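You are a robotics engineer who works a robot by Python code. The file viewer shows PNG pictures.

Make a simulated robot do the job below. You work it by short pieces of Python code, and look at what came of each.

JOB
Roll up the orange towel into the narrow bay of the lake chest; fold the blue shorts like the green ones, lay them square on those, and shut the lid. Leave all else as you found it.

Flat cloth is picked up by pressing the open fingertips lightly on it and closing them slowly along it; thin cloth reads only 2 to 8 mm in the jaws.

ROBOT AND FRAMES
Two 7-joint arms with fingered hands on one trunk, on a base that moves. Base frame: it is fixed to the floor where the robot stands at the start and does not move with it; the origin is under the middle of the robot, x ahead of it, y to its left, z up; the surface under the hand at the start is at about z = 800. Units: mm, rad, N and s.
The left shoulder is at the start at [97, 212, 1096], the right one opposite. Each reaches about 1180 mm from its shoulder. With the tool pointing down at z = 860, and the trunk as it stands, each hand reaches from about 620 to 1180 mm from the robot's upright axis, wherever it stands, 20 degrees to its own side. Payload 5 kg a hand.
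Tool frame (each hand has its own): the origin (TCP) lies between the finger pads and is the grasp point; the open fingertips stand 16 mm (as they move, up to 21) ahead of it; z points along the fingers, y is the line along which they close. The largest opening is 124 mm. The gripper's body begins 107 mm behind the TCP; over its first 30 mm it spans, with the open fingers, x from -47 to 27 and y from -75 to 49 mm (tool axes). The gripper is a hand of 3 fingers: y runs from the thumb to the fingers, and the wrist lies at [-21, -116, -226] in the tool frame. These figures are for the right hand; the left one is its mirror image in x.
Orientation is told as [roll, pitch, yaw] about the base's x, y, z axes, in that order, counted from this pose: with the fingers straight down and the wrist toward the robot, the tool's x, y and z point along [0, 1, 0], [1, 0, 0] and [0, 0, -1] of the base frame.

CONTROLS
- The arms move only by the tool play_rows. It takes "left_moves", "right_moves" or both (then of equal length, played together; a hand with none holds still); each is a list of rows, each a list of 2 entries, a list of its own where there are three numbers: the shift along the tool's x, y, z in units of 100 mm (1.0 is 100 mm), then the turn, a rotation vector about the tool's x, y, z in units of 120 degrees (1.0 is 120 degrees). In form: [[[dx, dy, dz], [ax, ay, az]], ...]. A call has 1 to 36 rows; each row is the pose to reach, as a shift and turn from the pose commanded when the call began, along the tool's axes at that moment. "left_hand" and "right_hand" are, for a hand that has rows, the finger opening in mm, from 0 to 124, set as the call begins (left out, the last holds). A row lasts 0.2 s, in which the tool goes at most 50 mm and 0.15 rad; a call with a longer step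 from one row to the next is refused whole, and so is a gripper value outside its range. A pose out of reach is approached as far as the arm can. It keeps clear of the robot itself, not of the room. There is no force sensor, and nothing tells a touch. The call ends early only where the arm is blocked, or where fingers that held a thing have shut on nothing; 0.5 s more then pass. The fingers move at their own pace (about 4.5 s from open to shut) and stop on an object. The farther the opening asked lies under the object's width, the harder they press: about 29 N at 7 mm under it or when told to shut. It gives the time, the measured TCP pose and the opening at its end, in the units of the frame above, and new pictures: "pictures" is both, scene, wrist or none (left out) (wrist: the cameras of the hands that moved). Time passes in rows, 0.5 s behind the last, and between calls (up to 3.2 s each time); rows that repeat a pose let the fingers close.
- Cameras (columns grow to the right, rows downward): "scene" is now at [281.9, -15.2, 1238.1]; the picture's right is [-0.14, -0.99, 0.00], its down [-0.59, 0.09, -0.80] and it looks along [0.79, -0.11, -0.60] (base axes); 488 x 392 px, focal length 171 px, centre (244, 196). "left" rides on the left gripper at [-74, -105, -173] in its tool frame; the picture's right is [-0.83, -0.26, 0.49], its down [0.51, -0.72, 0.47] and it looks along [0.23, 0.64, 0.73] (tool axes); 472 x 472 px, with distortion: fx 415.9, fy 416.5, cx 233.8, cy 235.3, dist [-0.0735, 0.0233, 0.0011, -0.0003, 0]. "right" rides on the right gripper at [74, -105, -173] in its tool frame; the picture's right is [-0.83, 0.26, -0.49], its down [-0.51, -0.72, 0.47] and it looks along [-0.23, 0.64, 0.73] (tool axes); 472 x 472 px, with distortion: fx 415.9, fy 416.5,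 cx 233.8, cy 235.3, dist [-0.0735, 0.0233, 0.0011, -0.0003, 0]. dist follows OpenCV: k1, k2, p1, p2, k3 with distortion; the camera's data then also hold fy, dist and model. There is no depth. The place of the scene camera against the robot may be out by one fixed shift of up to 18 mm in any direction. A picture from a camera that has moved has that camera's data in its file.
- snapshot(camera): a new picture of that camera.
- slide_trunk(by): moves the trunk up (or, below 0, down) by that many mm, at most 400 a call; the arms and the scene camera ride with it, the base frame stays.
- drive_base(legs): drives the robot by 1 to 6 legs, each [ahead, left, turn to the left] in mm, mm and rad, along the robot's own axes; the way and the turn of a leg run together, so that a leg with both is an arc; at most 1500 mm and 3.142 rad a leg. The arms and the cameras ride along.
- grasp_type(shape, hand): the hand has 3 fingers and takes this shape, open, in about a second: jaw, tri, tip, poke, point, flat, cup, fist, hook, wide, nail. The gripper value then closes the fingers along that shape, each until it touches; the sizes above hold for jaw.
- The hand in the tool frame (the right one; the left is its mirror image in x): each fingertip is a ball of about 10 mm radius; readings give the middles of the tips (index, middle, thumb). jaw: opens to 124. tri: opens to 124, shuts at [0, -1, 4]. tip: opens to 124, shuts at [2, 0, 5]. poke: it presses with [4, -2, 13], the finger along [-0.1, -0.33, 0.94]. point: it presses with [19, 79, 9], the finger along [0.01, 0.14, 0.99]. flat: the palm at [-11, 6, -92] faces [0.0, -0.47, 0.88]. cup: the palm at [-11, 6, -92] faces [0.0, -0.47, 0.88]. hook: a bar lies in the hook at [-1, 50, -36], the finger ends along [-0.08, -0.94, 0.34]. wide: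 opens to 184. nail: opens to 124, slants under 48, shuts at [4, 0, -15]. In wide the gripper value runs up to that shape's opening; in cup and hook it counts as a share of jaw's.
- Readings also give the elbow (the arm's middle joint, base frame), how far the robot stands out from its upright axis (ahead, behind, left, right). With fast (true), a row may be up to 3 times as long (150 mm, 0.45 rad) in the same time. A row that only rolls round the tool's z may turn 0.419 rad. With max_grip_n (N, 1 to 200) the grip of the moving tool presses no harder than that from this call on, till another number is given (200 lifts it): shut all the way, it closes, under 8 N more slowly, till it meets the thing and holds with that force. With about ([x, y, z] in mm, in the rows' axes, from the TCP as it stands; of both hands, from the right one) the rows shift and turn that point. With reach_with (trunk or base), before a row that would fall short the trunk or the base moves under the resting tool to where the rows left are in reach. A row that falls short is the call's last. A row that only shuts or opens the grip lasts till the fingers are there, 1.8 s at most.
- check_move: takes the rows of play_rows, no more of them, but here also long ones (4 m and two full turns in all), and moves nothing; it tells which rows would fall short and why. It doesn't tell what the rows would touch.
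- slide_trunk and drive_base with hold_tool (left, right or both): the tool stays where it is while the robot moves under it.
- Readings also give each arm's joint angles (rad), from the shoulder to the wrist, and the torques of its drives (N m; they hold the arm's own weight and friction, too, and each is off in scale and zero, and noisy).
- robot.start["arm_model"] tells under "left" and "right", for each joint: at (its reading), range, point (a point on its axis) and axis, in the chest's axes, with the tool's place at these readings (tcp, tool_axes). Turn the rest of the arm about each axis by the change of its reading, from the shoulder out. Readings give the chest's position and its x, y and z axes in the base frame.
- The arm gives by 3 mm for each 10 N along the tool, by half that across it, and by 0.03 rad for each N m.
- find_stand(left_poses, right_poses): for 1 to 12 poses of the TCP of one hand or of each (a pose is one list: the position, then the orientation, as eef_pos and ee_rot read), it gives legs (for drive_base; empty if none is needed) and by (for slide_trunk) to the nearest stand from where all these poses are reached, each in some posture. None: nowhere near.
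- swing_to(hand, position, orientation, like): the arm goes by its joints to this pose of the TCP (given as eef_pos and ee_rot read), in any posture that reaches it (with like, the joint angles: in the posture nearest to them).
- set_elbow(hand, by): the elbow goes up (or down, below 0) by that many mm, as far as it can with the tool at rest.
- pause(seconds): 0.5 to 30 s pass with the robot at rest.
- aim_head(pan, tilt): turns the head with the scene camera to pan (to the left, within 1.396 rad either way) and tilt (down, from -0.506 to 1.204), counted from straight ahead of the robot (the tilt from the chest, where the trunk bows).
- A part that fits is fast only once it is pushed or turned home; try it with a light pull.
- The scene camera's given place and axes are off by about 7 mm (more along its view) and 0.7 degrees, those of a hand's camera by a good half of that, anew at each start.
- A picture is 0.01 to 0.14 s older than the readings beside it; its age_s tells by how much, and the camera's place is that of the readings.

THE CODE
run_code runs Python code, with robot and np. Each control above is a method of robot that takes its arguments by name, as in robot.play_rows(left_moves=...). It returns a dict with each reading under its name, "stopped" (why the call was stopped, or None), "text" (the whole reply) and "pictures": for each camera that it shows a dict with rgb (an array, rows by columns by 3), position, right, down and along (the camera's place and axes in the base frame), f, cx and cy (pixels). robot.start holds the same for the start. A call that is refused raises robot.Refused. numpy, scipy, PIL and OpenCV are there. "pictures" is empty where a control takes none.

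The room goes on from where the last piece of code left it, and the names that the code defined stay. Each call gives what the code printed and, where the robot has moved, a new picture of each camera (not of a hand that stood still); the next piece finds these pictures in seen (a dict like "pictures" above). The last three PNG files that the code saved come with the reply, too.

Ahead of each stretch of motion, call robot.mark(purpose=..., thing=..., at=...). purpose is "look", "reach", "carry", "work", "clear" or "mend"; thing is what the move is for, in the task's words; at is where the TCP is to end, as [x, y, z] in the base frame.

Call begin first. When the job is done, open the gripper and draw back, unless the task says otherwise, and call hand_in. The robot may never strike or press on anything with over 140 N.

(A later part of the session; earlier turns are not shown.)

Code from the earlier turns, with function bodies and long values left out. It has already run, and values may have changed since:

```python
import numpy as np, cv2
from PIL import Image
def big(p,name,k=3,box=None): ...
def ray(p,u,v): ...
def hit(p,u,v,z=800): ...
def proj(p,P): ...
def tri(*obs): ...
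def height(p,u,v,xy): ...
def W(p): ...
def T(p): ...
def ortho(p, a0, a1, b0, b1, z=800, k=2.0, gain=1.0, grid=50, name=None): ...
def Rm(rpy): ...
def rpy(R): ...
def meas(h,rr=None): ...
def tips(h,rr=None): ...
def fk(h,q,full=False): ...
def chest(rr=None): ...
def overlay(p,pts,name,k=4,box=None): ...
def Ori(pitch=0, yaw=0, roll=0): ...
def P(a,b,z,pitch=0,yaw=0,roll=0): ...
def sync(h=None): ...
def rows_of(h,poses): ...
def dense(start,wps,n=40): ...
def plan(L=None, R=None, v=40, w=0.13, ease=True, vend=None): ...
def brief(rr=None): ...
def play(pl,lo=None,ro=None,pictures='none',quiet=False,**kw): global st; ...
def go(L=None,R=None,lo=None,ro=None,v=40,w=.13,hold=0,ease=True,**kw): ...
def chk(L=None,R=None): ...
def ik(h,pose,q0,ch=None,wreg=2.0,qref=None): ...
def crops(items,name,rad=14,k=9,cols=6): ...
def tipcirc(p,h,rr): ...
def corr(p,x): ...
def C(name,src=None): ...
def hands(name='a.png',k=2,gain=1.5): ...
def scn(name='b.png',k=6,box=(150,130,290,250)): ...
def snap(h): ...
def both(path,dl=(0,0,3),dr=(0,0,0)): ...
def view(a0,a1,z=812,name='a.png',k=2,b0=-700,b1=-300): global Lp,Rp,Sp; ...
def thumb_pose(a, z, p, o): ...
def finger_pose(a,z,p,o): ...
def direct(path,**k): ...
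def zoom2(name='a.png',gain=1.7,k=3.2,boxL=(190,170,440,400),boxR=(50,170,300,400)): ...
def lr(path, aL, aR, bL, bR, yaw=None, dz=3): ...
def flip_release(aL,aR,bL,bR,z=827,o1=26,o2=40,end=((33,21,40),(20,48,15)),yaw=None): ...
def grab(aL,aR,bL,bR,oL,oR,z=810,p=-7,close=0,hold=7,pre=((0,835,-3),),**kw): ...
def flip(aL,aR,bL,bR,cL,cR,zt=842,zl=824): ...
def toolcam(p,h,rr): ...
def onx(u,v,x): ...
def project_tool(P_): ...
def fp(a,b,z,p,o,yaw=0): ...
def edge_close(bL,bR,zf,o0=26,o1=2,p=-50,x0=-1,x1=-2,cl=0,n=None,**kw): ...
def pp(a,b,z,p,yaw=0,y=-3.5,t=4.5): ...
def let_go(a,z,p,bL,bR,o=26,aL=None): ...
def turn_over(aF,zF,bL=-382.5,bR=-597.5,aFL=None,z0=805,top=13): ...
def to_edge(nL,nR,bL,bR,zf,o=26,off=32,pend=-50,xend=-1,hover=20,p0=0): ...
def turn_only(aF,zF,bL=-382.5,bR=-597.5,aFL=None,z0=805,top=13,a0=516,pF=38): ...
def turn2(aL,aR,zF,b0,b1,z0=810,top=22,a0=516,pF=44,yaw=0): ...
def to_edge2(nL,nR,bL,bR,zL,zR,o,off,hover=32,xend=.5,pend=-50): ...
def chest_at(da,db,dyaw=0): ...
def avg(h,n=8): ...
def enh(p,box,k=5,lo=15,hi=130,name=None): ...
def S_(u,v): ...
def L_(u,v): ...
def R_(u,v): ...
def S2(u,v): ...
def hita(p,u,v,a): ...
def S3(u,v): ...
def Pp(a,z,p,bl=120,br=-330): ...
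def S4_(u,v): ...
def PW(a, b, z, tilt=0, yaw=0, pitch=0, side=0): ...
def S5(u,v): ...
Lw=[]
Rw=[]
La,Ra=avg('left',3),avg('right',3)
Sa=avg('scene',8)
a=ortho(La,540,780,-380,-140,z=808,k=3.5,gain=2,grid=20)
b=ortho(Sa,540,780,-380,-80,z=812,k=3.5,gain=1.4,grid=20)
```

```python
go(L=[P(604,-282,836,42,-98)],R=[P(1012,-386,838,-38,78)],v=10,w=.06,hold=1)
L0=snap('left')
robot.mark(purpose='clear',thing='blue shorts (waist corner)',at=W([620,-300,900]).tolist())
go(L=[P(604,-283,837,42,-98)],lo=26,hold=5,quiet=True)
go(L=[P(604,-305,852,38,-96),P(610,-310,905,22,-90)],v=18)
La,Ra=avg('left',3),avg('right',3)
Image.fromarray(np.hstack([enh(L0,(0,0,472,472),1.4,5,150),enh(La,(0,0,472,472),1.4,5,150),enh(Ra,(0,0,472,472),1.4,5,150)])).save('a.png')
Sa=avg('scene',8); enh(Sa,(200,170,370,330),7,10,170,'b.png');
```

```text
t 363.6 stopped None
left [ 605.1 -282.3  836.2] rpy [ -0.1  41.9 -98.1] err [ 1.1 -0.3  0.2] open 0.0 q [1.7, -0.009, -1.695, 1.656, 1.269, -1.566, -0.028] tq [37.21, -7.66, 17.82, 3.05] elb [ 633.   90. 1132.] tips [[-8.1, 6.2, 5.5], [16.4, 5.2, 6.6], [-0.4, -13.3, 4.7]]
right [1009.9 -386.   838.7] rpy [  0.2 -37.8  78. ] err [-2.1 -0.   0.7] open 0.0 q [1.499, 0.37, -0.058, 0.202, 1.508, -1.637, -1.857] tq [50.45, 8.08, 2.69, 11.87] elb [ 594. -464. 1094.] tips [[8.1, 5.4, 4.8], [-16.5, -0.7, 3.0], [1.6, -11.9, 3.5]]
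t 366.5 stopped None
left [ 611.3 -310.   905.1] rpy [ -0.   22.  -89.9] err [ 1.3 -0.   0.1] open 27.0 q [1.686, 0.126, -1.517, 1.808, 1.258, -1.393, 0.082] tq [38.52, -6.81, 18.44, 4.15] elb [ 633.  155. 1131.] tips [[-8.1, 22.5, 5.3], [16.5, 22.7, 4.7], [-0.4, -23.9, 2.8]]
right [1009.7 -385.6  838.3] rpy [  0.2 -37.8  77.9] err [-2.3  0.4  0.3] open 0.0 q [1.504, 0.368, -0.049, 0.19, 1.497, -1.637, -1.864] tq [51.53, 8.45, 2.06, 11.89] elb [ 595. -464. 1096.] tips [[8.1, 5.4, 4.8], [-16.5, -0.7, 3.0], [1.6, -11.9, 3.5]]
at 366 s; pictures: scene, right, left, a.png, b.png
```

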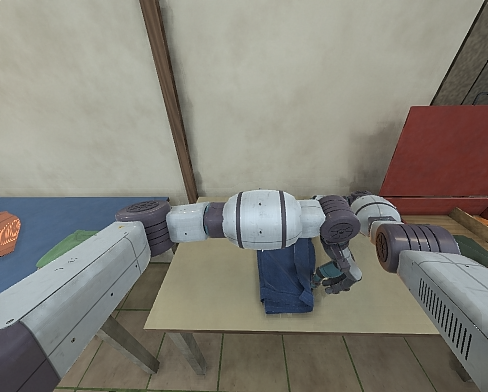

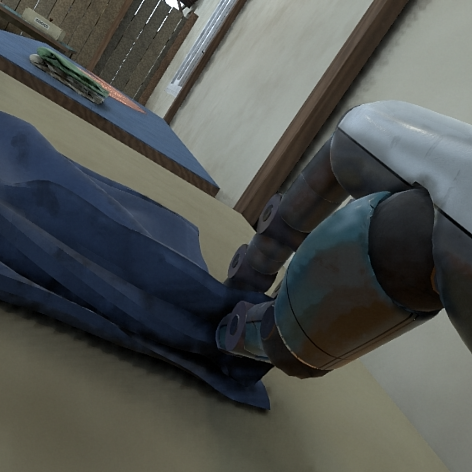

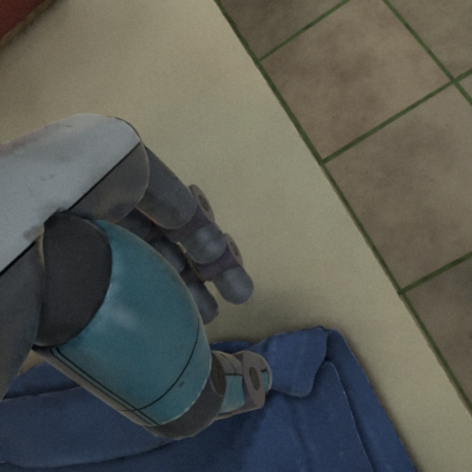

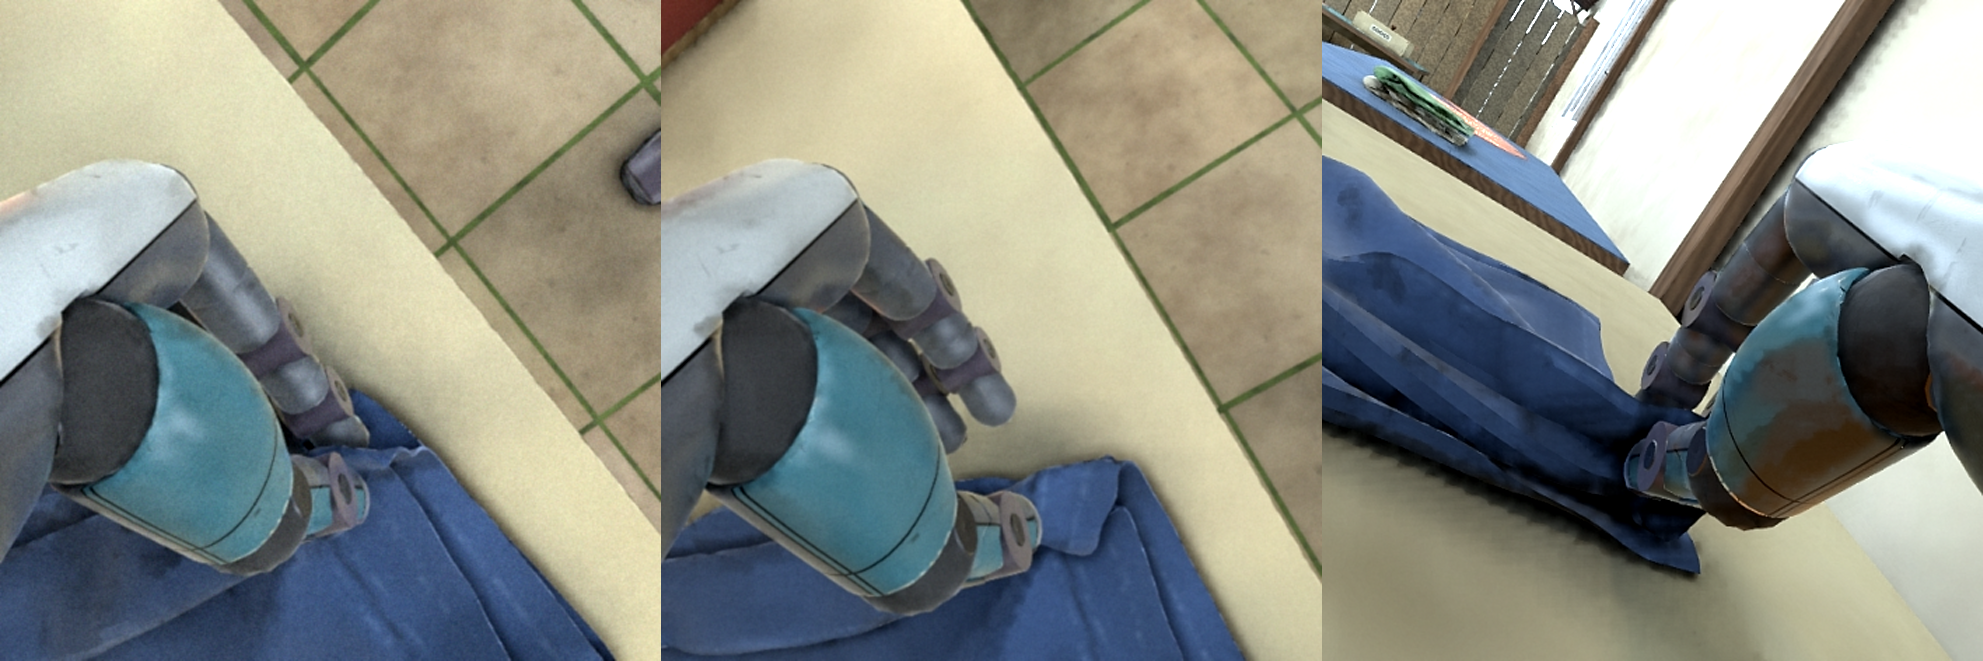

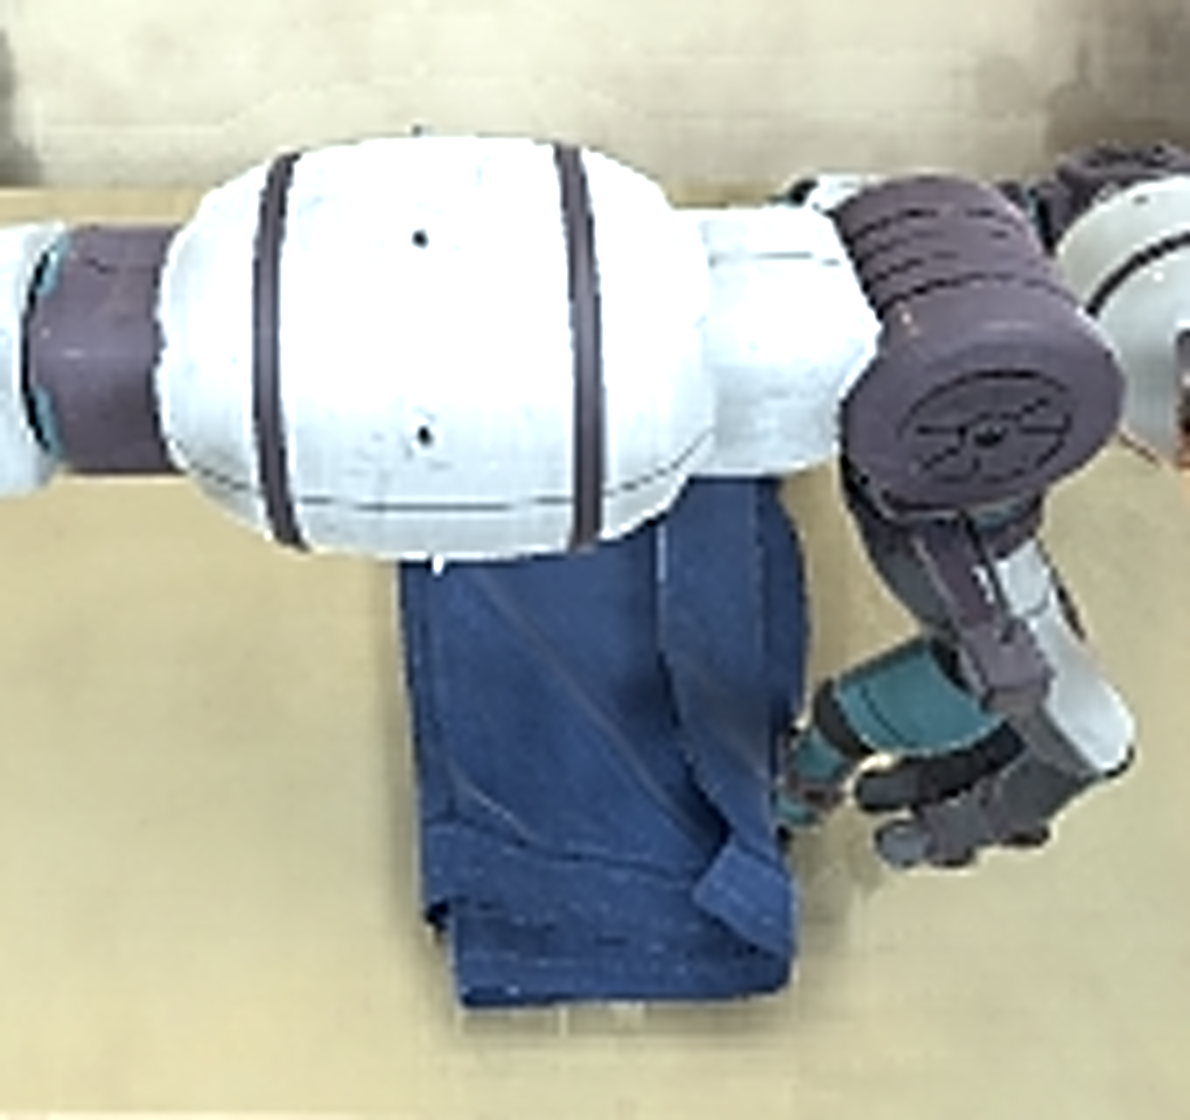

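```python
robot.mark(purpose='clear',thing='blue shorts',at=W([700,-20,920]).tolist())
go(L=[P(650,-170,935,10,-65),P(700,-20,920,0,-35)],v=40,w=.14)
La=avg('left',4); Sa=avg('scene',10)
enh(La,(0,0,472,472),2,5,150,'b.png')
Image.fromarray(np.hstack([ortho(Sa,540,1100,-460,-80,z=815,k=2.2,gain=1.5),ortho(La,540,1100,-460,-80,z=815,k=2.2,gain=2)])).save('a.png')
```

```text
t 368.7 stopped None
left [700.8 -19.7 919.9] rpy [ -0.3   0.1 -34.8] err [ 0.8  0.3 -0.1] open 27.0 q [1.471, 0.888, -1.3, 2.243, 0.813, -1.157, 0.749] tq [31.98, 5.36, 16.89, 4.51] elb [ 461.  478. 1119.] tips [[-8.1, 22.5, 5.3], [16.5, 22.7, 4.7], [-0.4, -23.9, 2.8]]
right [1009.8 -385.8  838.7] rpy [  0.1 -37.9  78. ] err [-2.2  0.2  0.7] open 0.0 q [1.504, 0.365, -0.019, 0.188, 1.471, -1.639, -1.868] tq [50.55, 8.9, 1.78, 12.16] elb [ 595. -463. 1096.] tips [[8.1, 5.4, 4.8], [-16.5, -0.7, 3.0], [1.6, -11.9, 3.5]]
at 369 s; pictures: scene, left, b.png, a.png
```

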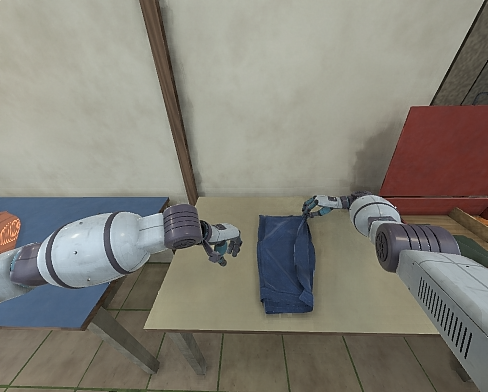

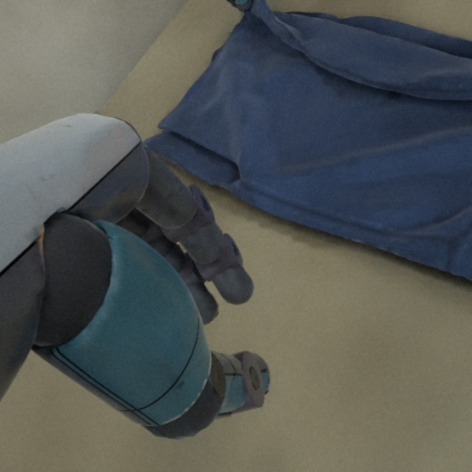

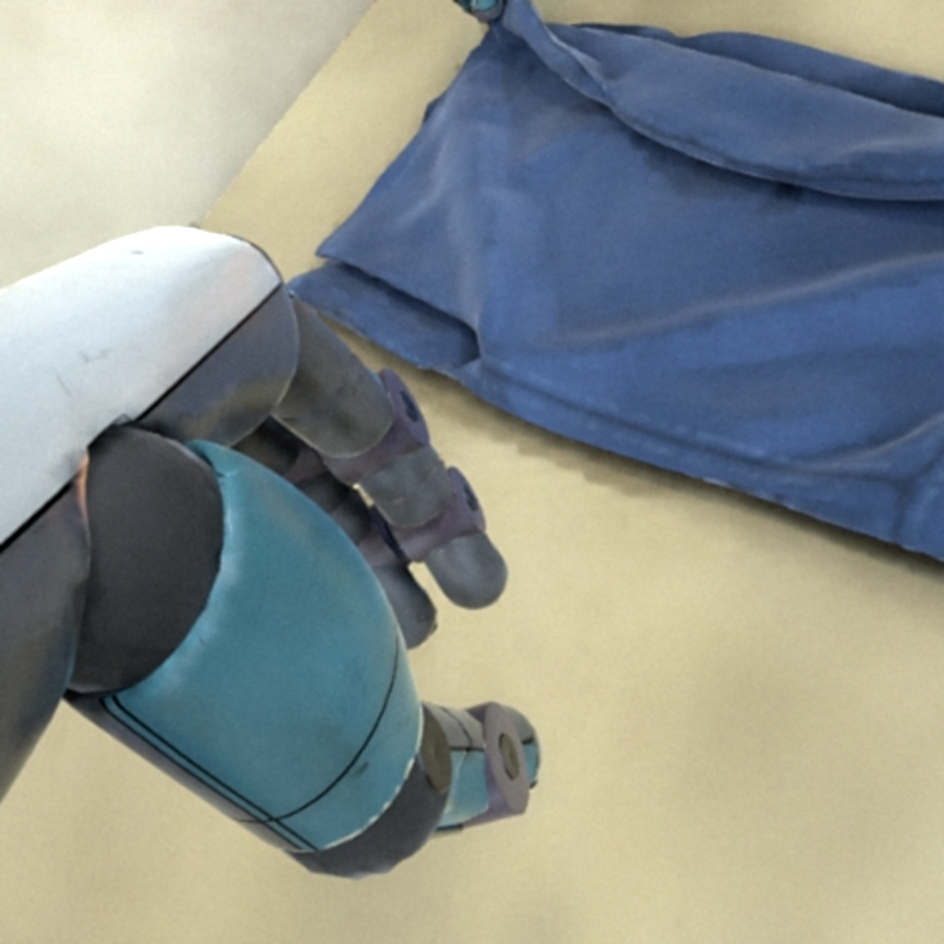

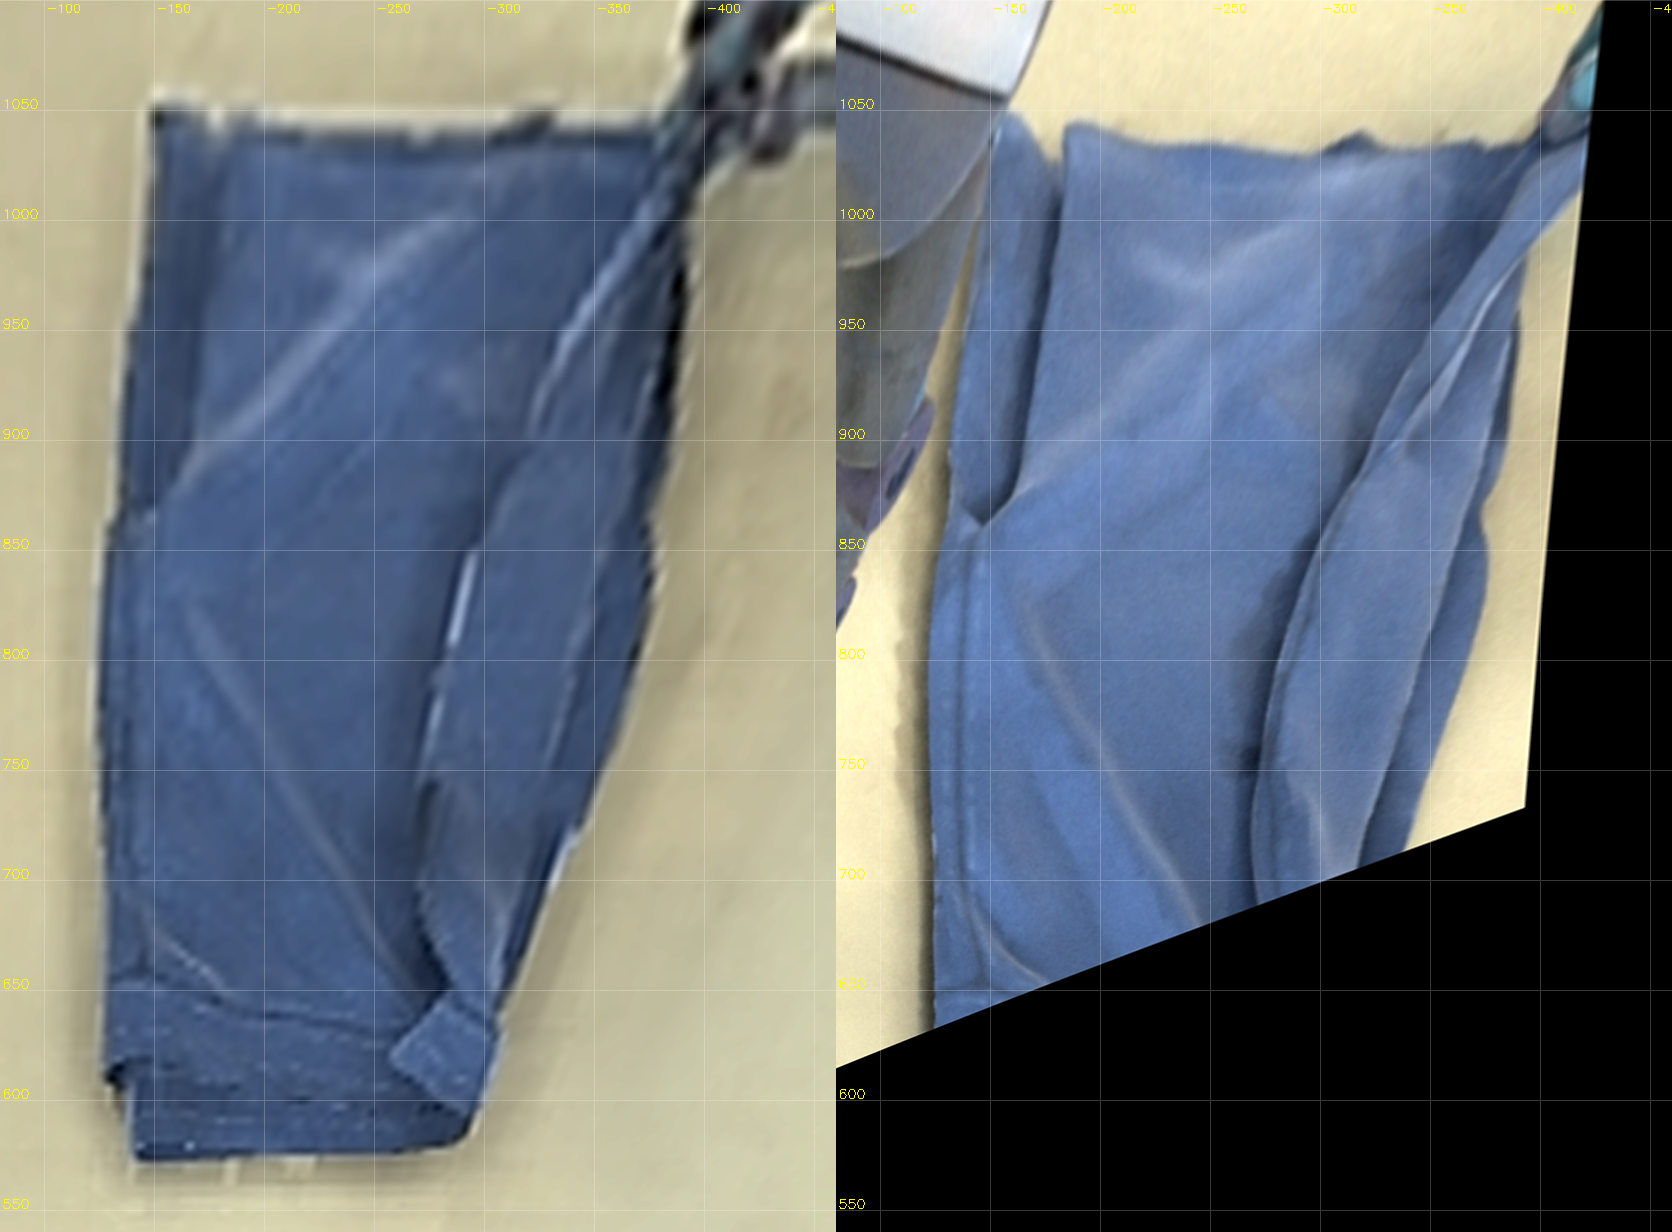

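```python
robot.mark(purpose='mend',thing='blue shorts (take the top waist corner again)',at=W([624,-303,833]).tolist())
go(L=[P(650,-170,885,-15,-70),P(624,-258,848,-25,-90),P(624,-262,833,-25,-90)],lo=40,v=[38,30,9],w=.14,hold=1)
L0=avg('left',2)
print([T(x).round().tolist() for x in tips('left')])
Image.fromarray(np.hstack([enh(L0,(100,130,472,472),2.4,5,140),ortho(L0,560,730,-370,-200,z=818,k=820/170,gain=2,grid=20)[:821,:][:820].repeat(1,0)[:820]] ) if False else enh(L0,(100,130,472,472),2.4,5,140)).save('a.png')
ortho(L0,560,730,-370,-200,z=818,k=4.5,gain=2,grid=20,name='b.png');
```

```text
t 371.3 stopped None
left [ 624.5 -262.6  832.8] rpy [ -0.1 -25.2 -89.7] err [ 0.5 -0.6 -0.2] open 40.0 q [1.503, 0.578, -1.642, 1.939, 1.477, -0.365, -0.466] tq [35.01, 0.1, 17.21, 7.7] elb [ 542.  360. 1074.] tips [[-7.3, 29.7, 4.9], [15.9, 30.5, 4.6], [0.3, -31.2, 4.0]]
right [1009.9 -385.7  838.3] rpy [  0.1 -37.9  78. ] err [-2.1  0.3  0.3] open 0.0 q [1.499, 0.365, -0.016, 0.199, 1.468, -1.641, -1.861] tq [50.83, 8.91, 2.2, 11.99] elb [ 594. -464. 1094.] tips [[8.1, 5.4, 4.8], [-16.5, -0.7, 3.0], [1.6, -11.9, 3.5]]
[[617.0, -292.0, 841.0], [641.0, -292.0, 842.0], [625.0, -236.0, 816.0]]
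at 371 s; pictures: scene, left, a.png, b.png
```

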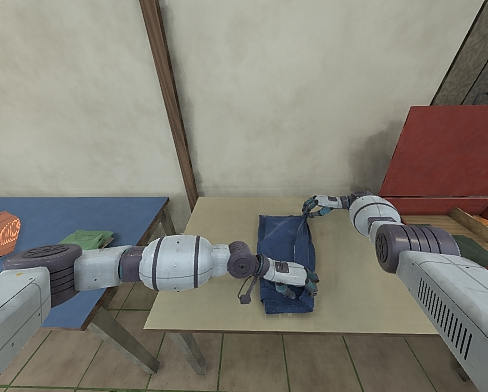

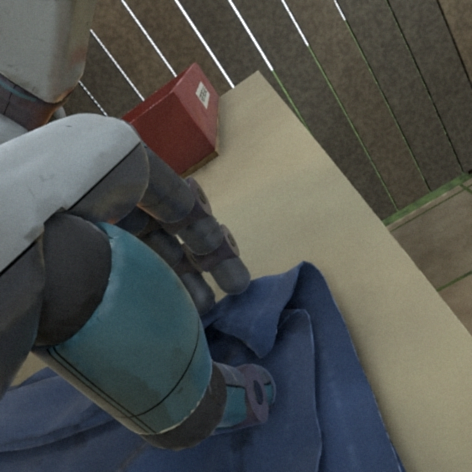

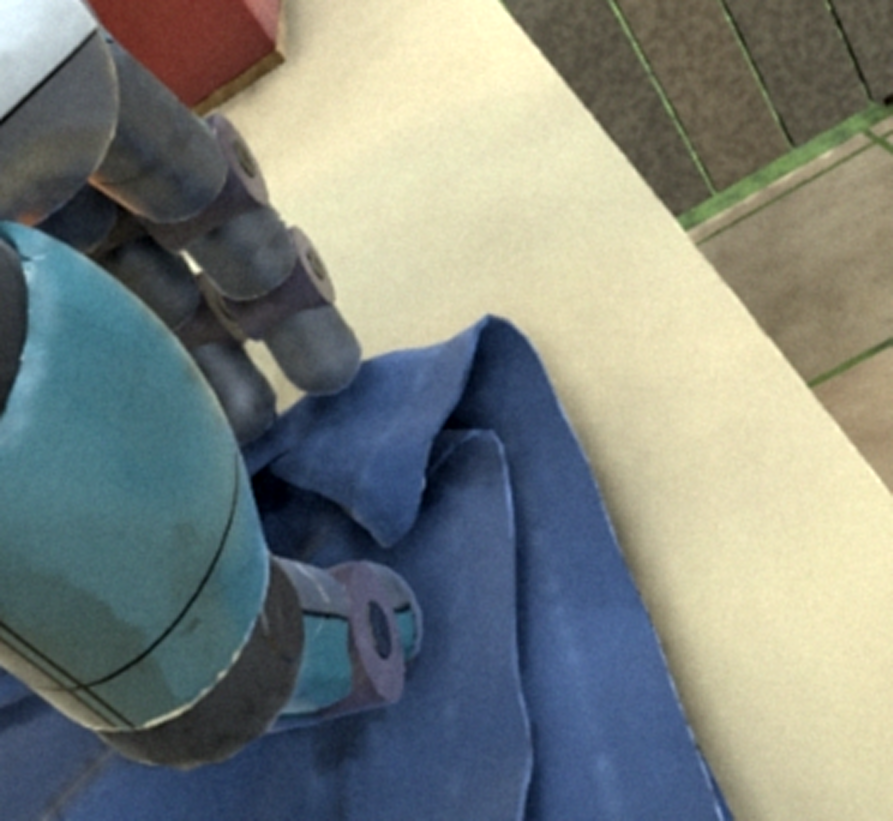

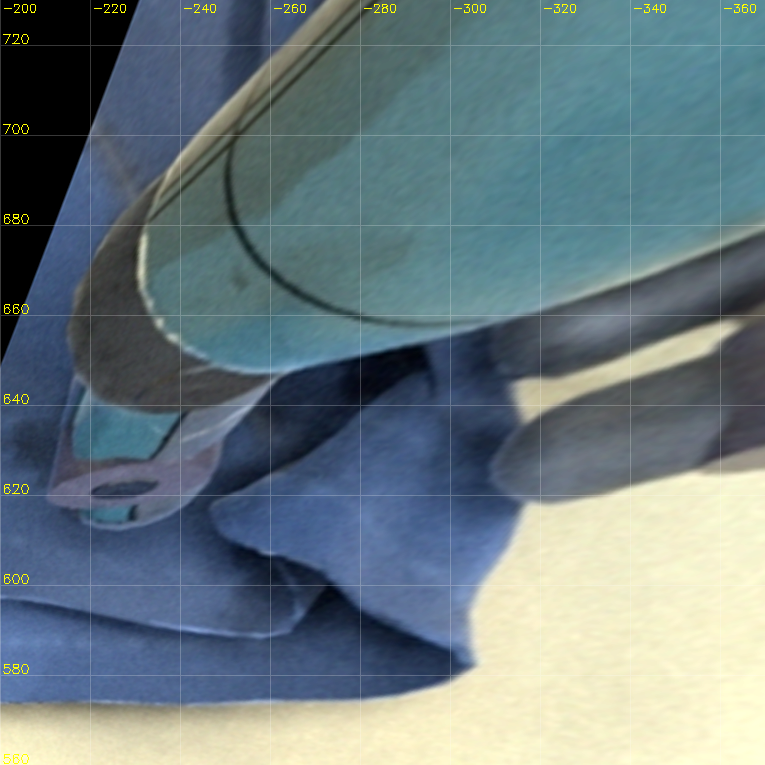

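```python
go(L=[P(631,-272,831.5,-25,-90),P(629,-299,832,-25,-90)],v=9,hold=1)
L0=avg('left',2); print([T(x).round().tolist() for x in tips('left')])
Sa=avg('scene',6)
Image.fromarray(np.hstack([enh(L0,(100,130,472,472),2.4,5,140),enh(Sa,(240,230,342,332),8.05,10,170)[:821]])).save('a.png')
```

```text
t 372.9 stopped None
left [ 630.2 -299.   831.6] rpy [ -0.1 -25.1 -89.7] err [ 1.2 -0.  -0.4] open 39.7 q [1.496, 0.499, -1.63, 1.888, 1.41, -0.377, -0.393] tq [34.94, -1.5, 17.37, 7.92] elb [ 556.  328. 1064.] tips [[-7.3, 29.7, 4.9], [15.9, 30.5, 4.6], [-0.3, -30.6, 4.4]]
right [1009.7 -385.6  838.4] rpy [  0.1 -37.9  78. ] err [-2.3  0.4  0.4] open 0.0 q [1.501, 0.365, -0.016, 0.195, 1.468, -1.641, -1.862] tq [50.97, 8.28, 2.29, 12.01] elb [ 594. -464. 1094.] tips [[8.1, 5.4, 4.8], [-16.5, -0.7, 3.0], [1.6, -11.9, 3.5]]
[[623.0, -328.0, 840.0], [646.0, -329.0, 840.0], [630.0, -273.0, 815.0]]
at 373 s; pictures: scene, left, a.png
```

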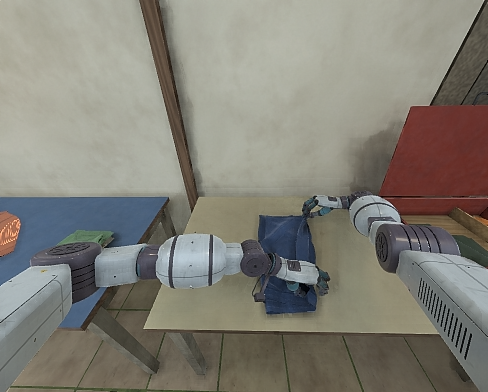

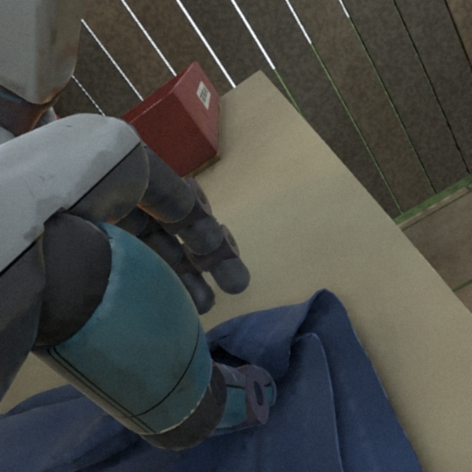

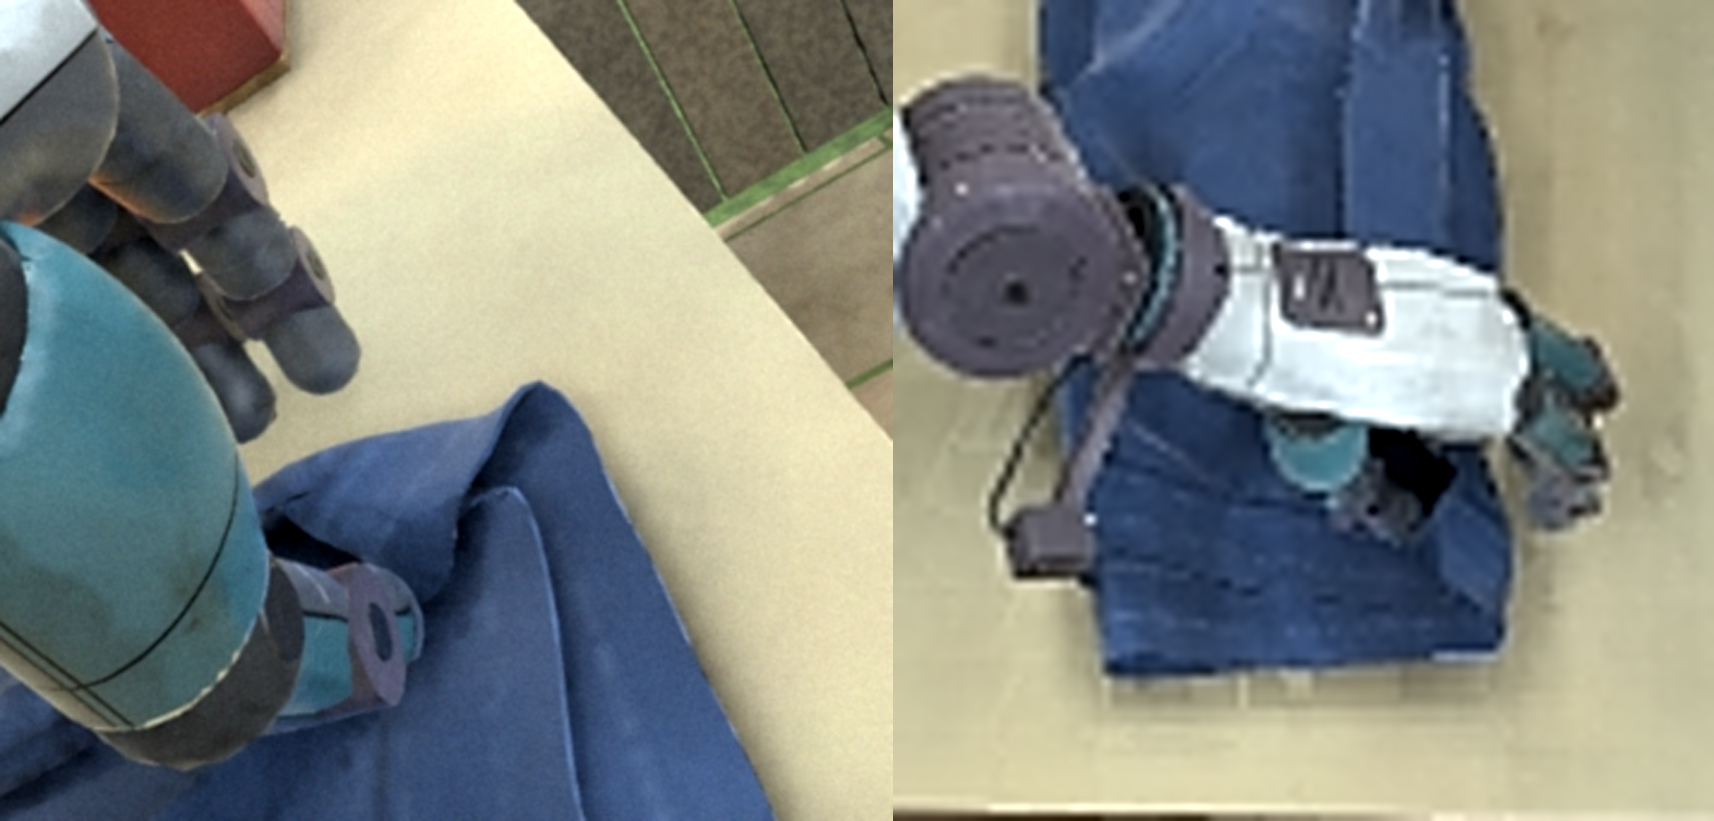

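```python
go(L=[P(628,-303,831,-22,-90)],lo=0,hold=8)
L0=avg('left',2)
go(L=[P(624,-296,868,-12,-90)],v=14)
La=avg('left',2); Sa=avg('scene',6)
Image.fromarray(np.hstack([enh(L0,(100,130,472,472),1.8,5,140),enh(La,(100,130,472,472),1.8,5,140),enh(Sa,(240,230,342,332),6.05,10,170)[:616]])).save('a.png')
```

```text
t 375.2 stopped None
left [ 628.5 -302.8  831.1] rpy [ -0.2 -22.1 -89.8] err [0.5 0.2 0.1] open 0.0 q [1.522, 0.478, -1.644, 1.892, 1.332, -0.421, -0.288] tq [36.26, -2.64, 17.53, 7.28] elb [ 565.  318. 1072.] tips [[-10.6, 2.0, 4.6], [15.1, 3.1, 3.0], [3.2, -5.6, 2.9]]
right [1009.8 -385.7  838.3] rpy [  0.1 -37.9  78. ] err [-2.2  0.3  0.3] open 0.0 q [1.497, 0.367, -0.023, 0.202, 1.477, -1.639, -1.861] tq [50.96, 8.68, 1.92, 12.63] elb [ 593. -464. 1093.] tips [[8.1, 5.4, 4.8], [-16.5, -0.7, 3.0], [1.6, -11.9, 3.5]]
t 376.7 stopped None
left [ 624.3 -295.8  867.6] rpy [ -0.1 -12.1 -89.7] err [ 0.3  0.2 -0.4] open 0.0 q [1.62, 0.442, -1.627, 1.95, 1.237, -0.644, -0.075] tq [37.03, -3.45, 18.06, 5.66] elb [ 590.  302. 1109.] tips [[-7.5, 6.4, 5.2], [15.2, 5.0, 3.5], [2.2, -6.6, 2.6]]
right [1009.6 -385.6  838.3] rpy [  0.1 -37.9  78. ] err [-2.4  0.4  0.3] open 0.0 q [1.501, 0.367, -0.024, 0.194, 1.475, -1.639, -1.864] tq [51.71, 8.68, 2.14, 12.66] elb [ 594. -464. 1095.] tips [[8.1, 5.4, 4.8], [-16.5, -0.7, 3.0], [1.6, -11.9, 3.5]]
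at 377 s; pictures: scene, left, a.png
```

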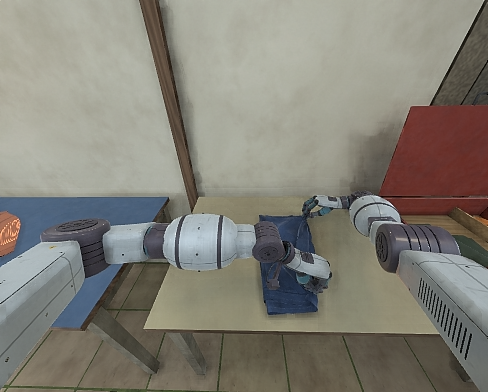

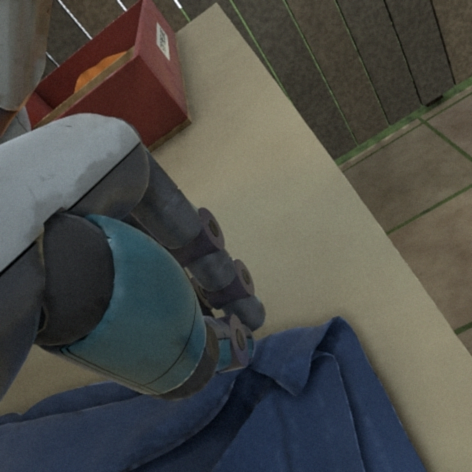

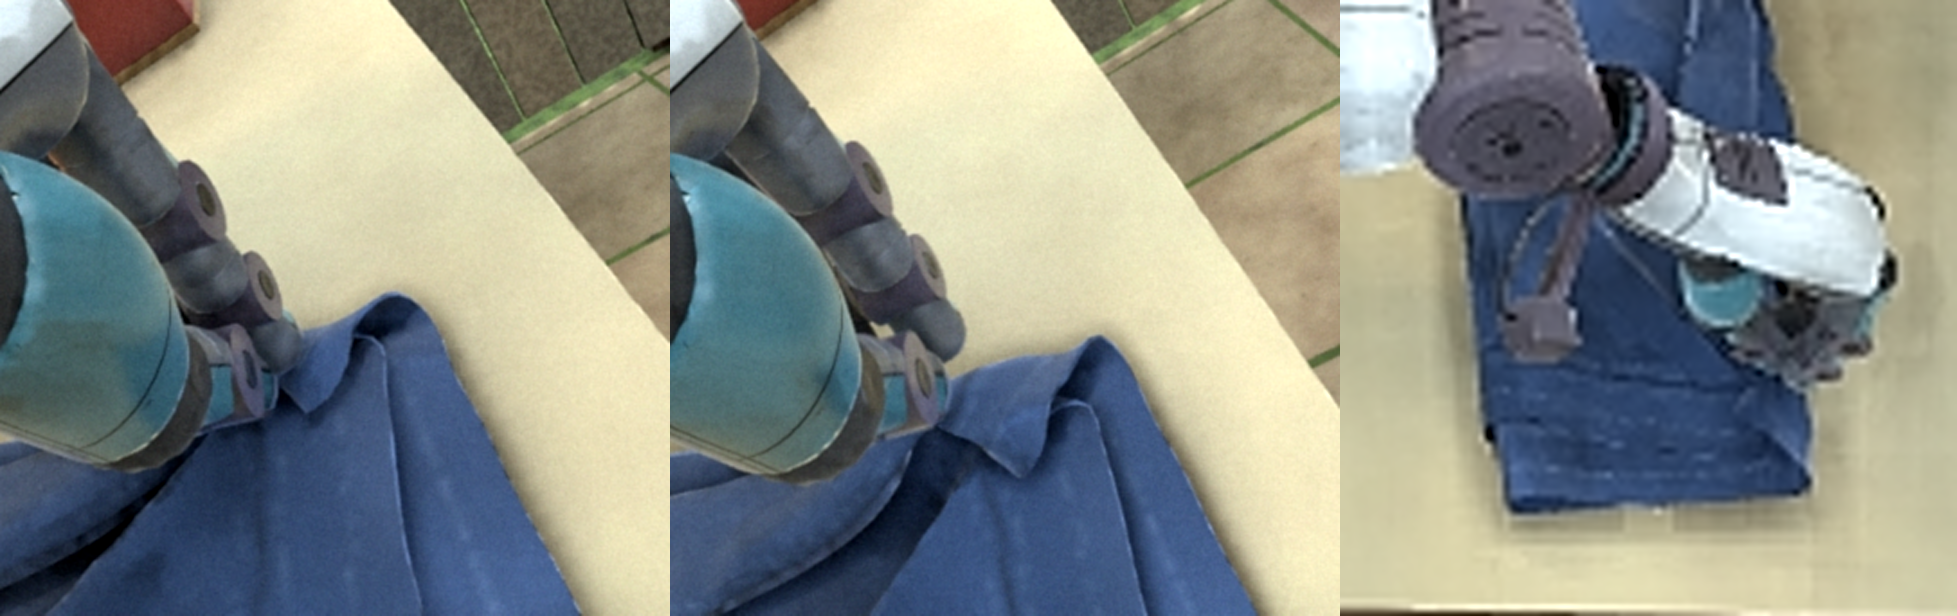

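```python
Image.fromarray(np.hstack([ortho(La,550,750,-380,-180,z=812,k=4.5,gain=2,grid=20),ortho(Sa,550,750,-380,-180,z=812,k=4.5,gain=1.4,grid=20)])).save('b.png')
def TP(a,b,z,pitch,o,yaw):
    # pose by thumb ball centre
    p,R=P(a,b,z,pitch,yaw); return (p-R@np.array([0,-(o/2+10.7),3.5]),R)
```

```text
at 377 s; pictures: b.png
```

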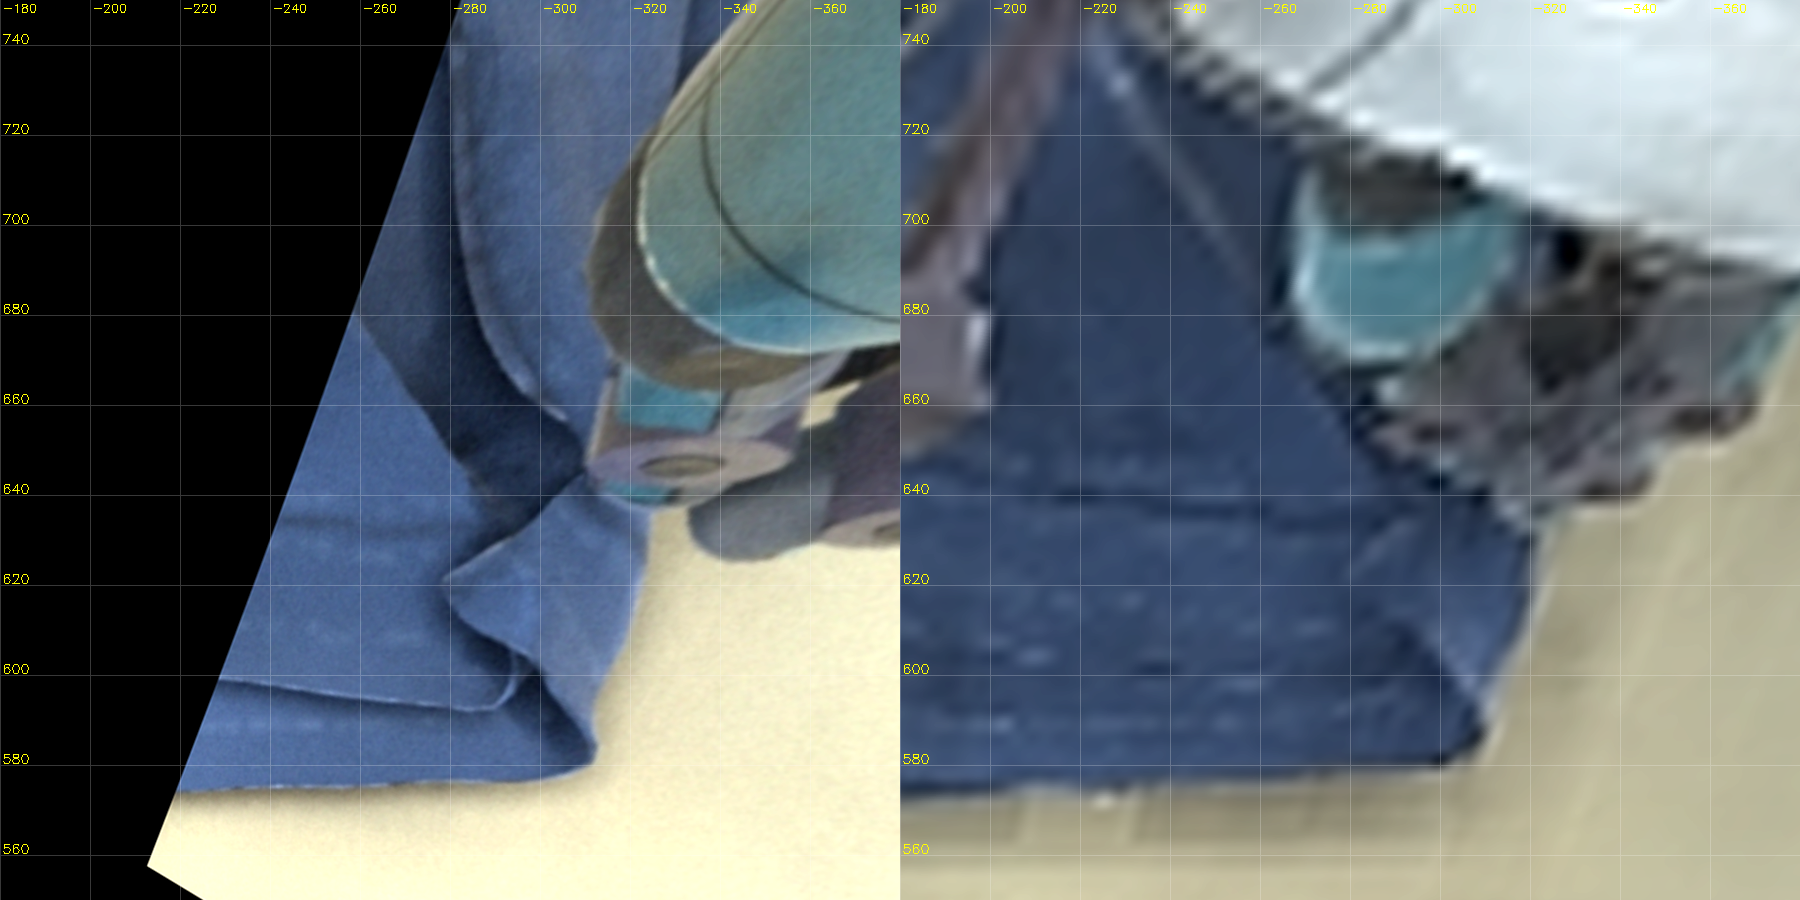

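```python
robot.mark(purpose='mend',thing='blue shorts (smooth out the flopped side)',at=W([642,-305,818]).tolist())
go(L=[TP(642,-240,842,-5,14,-90),TP(642,-238,812,-5,14,-90)],lo=14,v=[18,9],hold=1)
print([T(x).round().tolist() for x in tips('left')])
L0=avg('left',2)
enh(L0,(100,130,472,472),2.2,5,140,'a.png');
```

```text
t 379.0 stopped None
left [ 642.4 -255.6  817.9] rpy [ -0.2  -5.1 -89.8] err [ 0.4 -0.3  0.9] open 14.6 q [1.628, 0.457, -1.686, 1.89, 1.279, -0.691, -0.155] tq [35.73, -1.78, 16.25, 4.87] elb [ 588.  309. 1112.] tips [[-8.3, 17.0, 5.1], [15.6, 17.3, 4.9], [0.3, -17.2, 2.6]]
right [1009.5 -385.7  838.4] rpy [  0.1 -37.9  78. ] err [-2.5  0.3  0.4] open 0.0 q [1.504, 0.365, -0.021, 0.185, 1.47, -1.639, -1.869] tq [50.75, 8.64, 2.32, 12.27] elb [ 595. -464. 1097.] tips [[8.1, 5.4, 4.8], [-16.5, -0.7, 3.0], [1.6, -11.9, 3.5]]
[[634.0, -273.0, 814.0], [658.0, -273.0, 814.0], [643.0, -239.0, 814.0]]
at 379 s; pictures: scene, left, a.png
```

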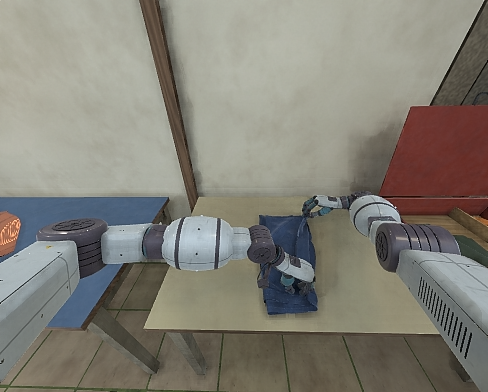

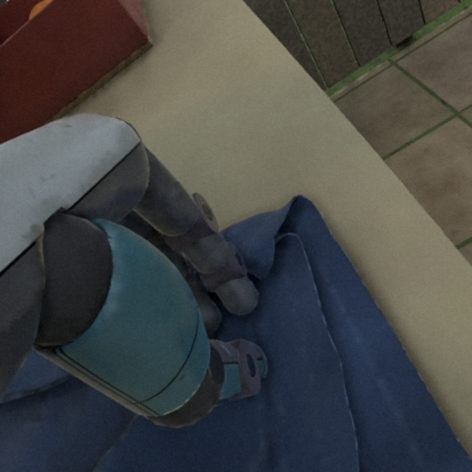

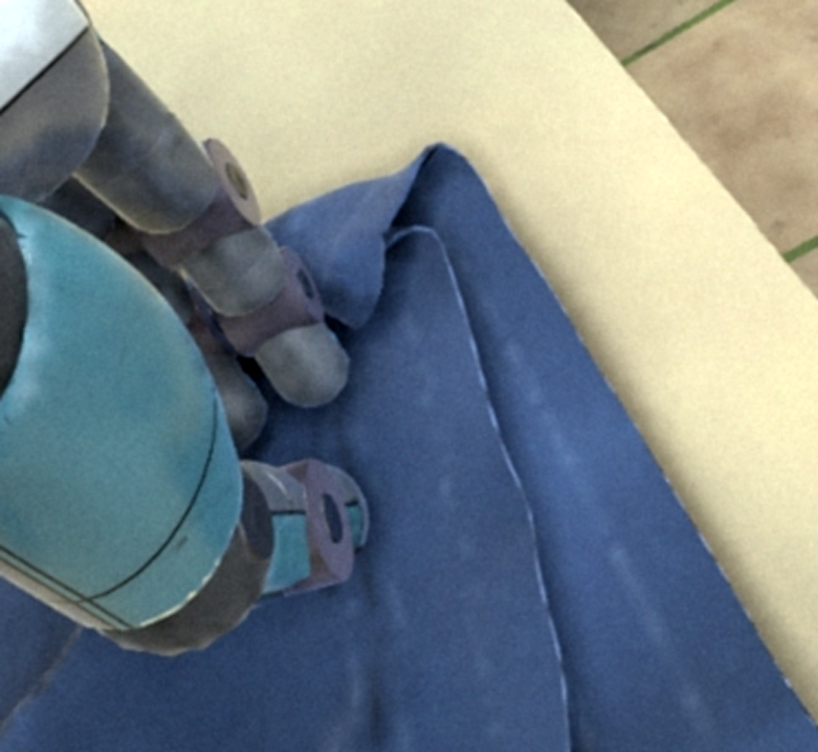

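```python
os_=np.minimum(14+5.5*np.arange(1,21),112)
pl={'left':[TP(642,-238,811,-np.degrees(np.arcsin(np.interp(o,[14,60,112],[4.5,4.5,1.5])/(o+21))),o,-90) for o in os_]}
play(pl,lo=112)
print([T(x).round().tolist() for x in tips('left')])
L0=avg('left',2); Sa=avg('scene',6)
Image.fromarray(np.hstack([enh(L0,(0,0,472,472),2,5,140),enh(Sa,(240,200,358,318+20),8,10,170)[:944]])).save('a.png')
ortho(L0,550,750,-400,-200,z=810,k=4.5,gain=2,grid=20,name='b.png');
```

```text
t 383.1 stopped None
left [ 642.5 -304.5  815.5] rpy [  0.   -0.6 -90.1] err [0.5 0.2 0.2] open 97.7 q [1.655, 0.319, -1.698, 1.812, 1.241, -0.773, -0.065] tq [37.76, -5.17, 18.64, 4.76] elb [ 611.  247. 1115.] tips [[-7.8, 55.1, 5.0], [16.1, 53.9, 4.8], [1.1, -64.3, 3.0]]
right [1009.7 -385.7  838.4] rpy [  0.1 -37.9  78. ] err [-2.3  0.3  0.4] open 0.0 q [1.504, 0.367, -0.023, 0.187, 1.473, -1.639, -1.868] tq [51.58, 8.19, 1.88, 12.26] elb [ 595. -464. 1097.] tips [[8.1, 5.4, 4.8], [-16.5, -0.7, 3.0], [1.6, -11.9, 3.5]]
[[635.0, -360.0, 811.0], [659.0, -358.0, 811.0], [644.0, -240.0, 812.0]]
at 383 s; pictures: scene, left, a.png, b.png
```

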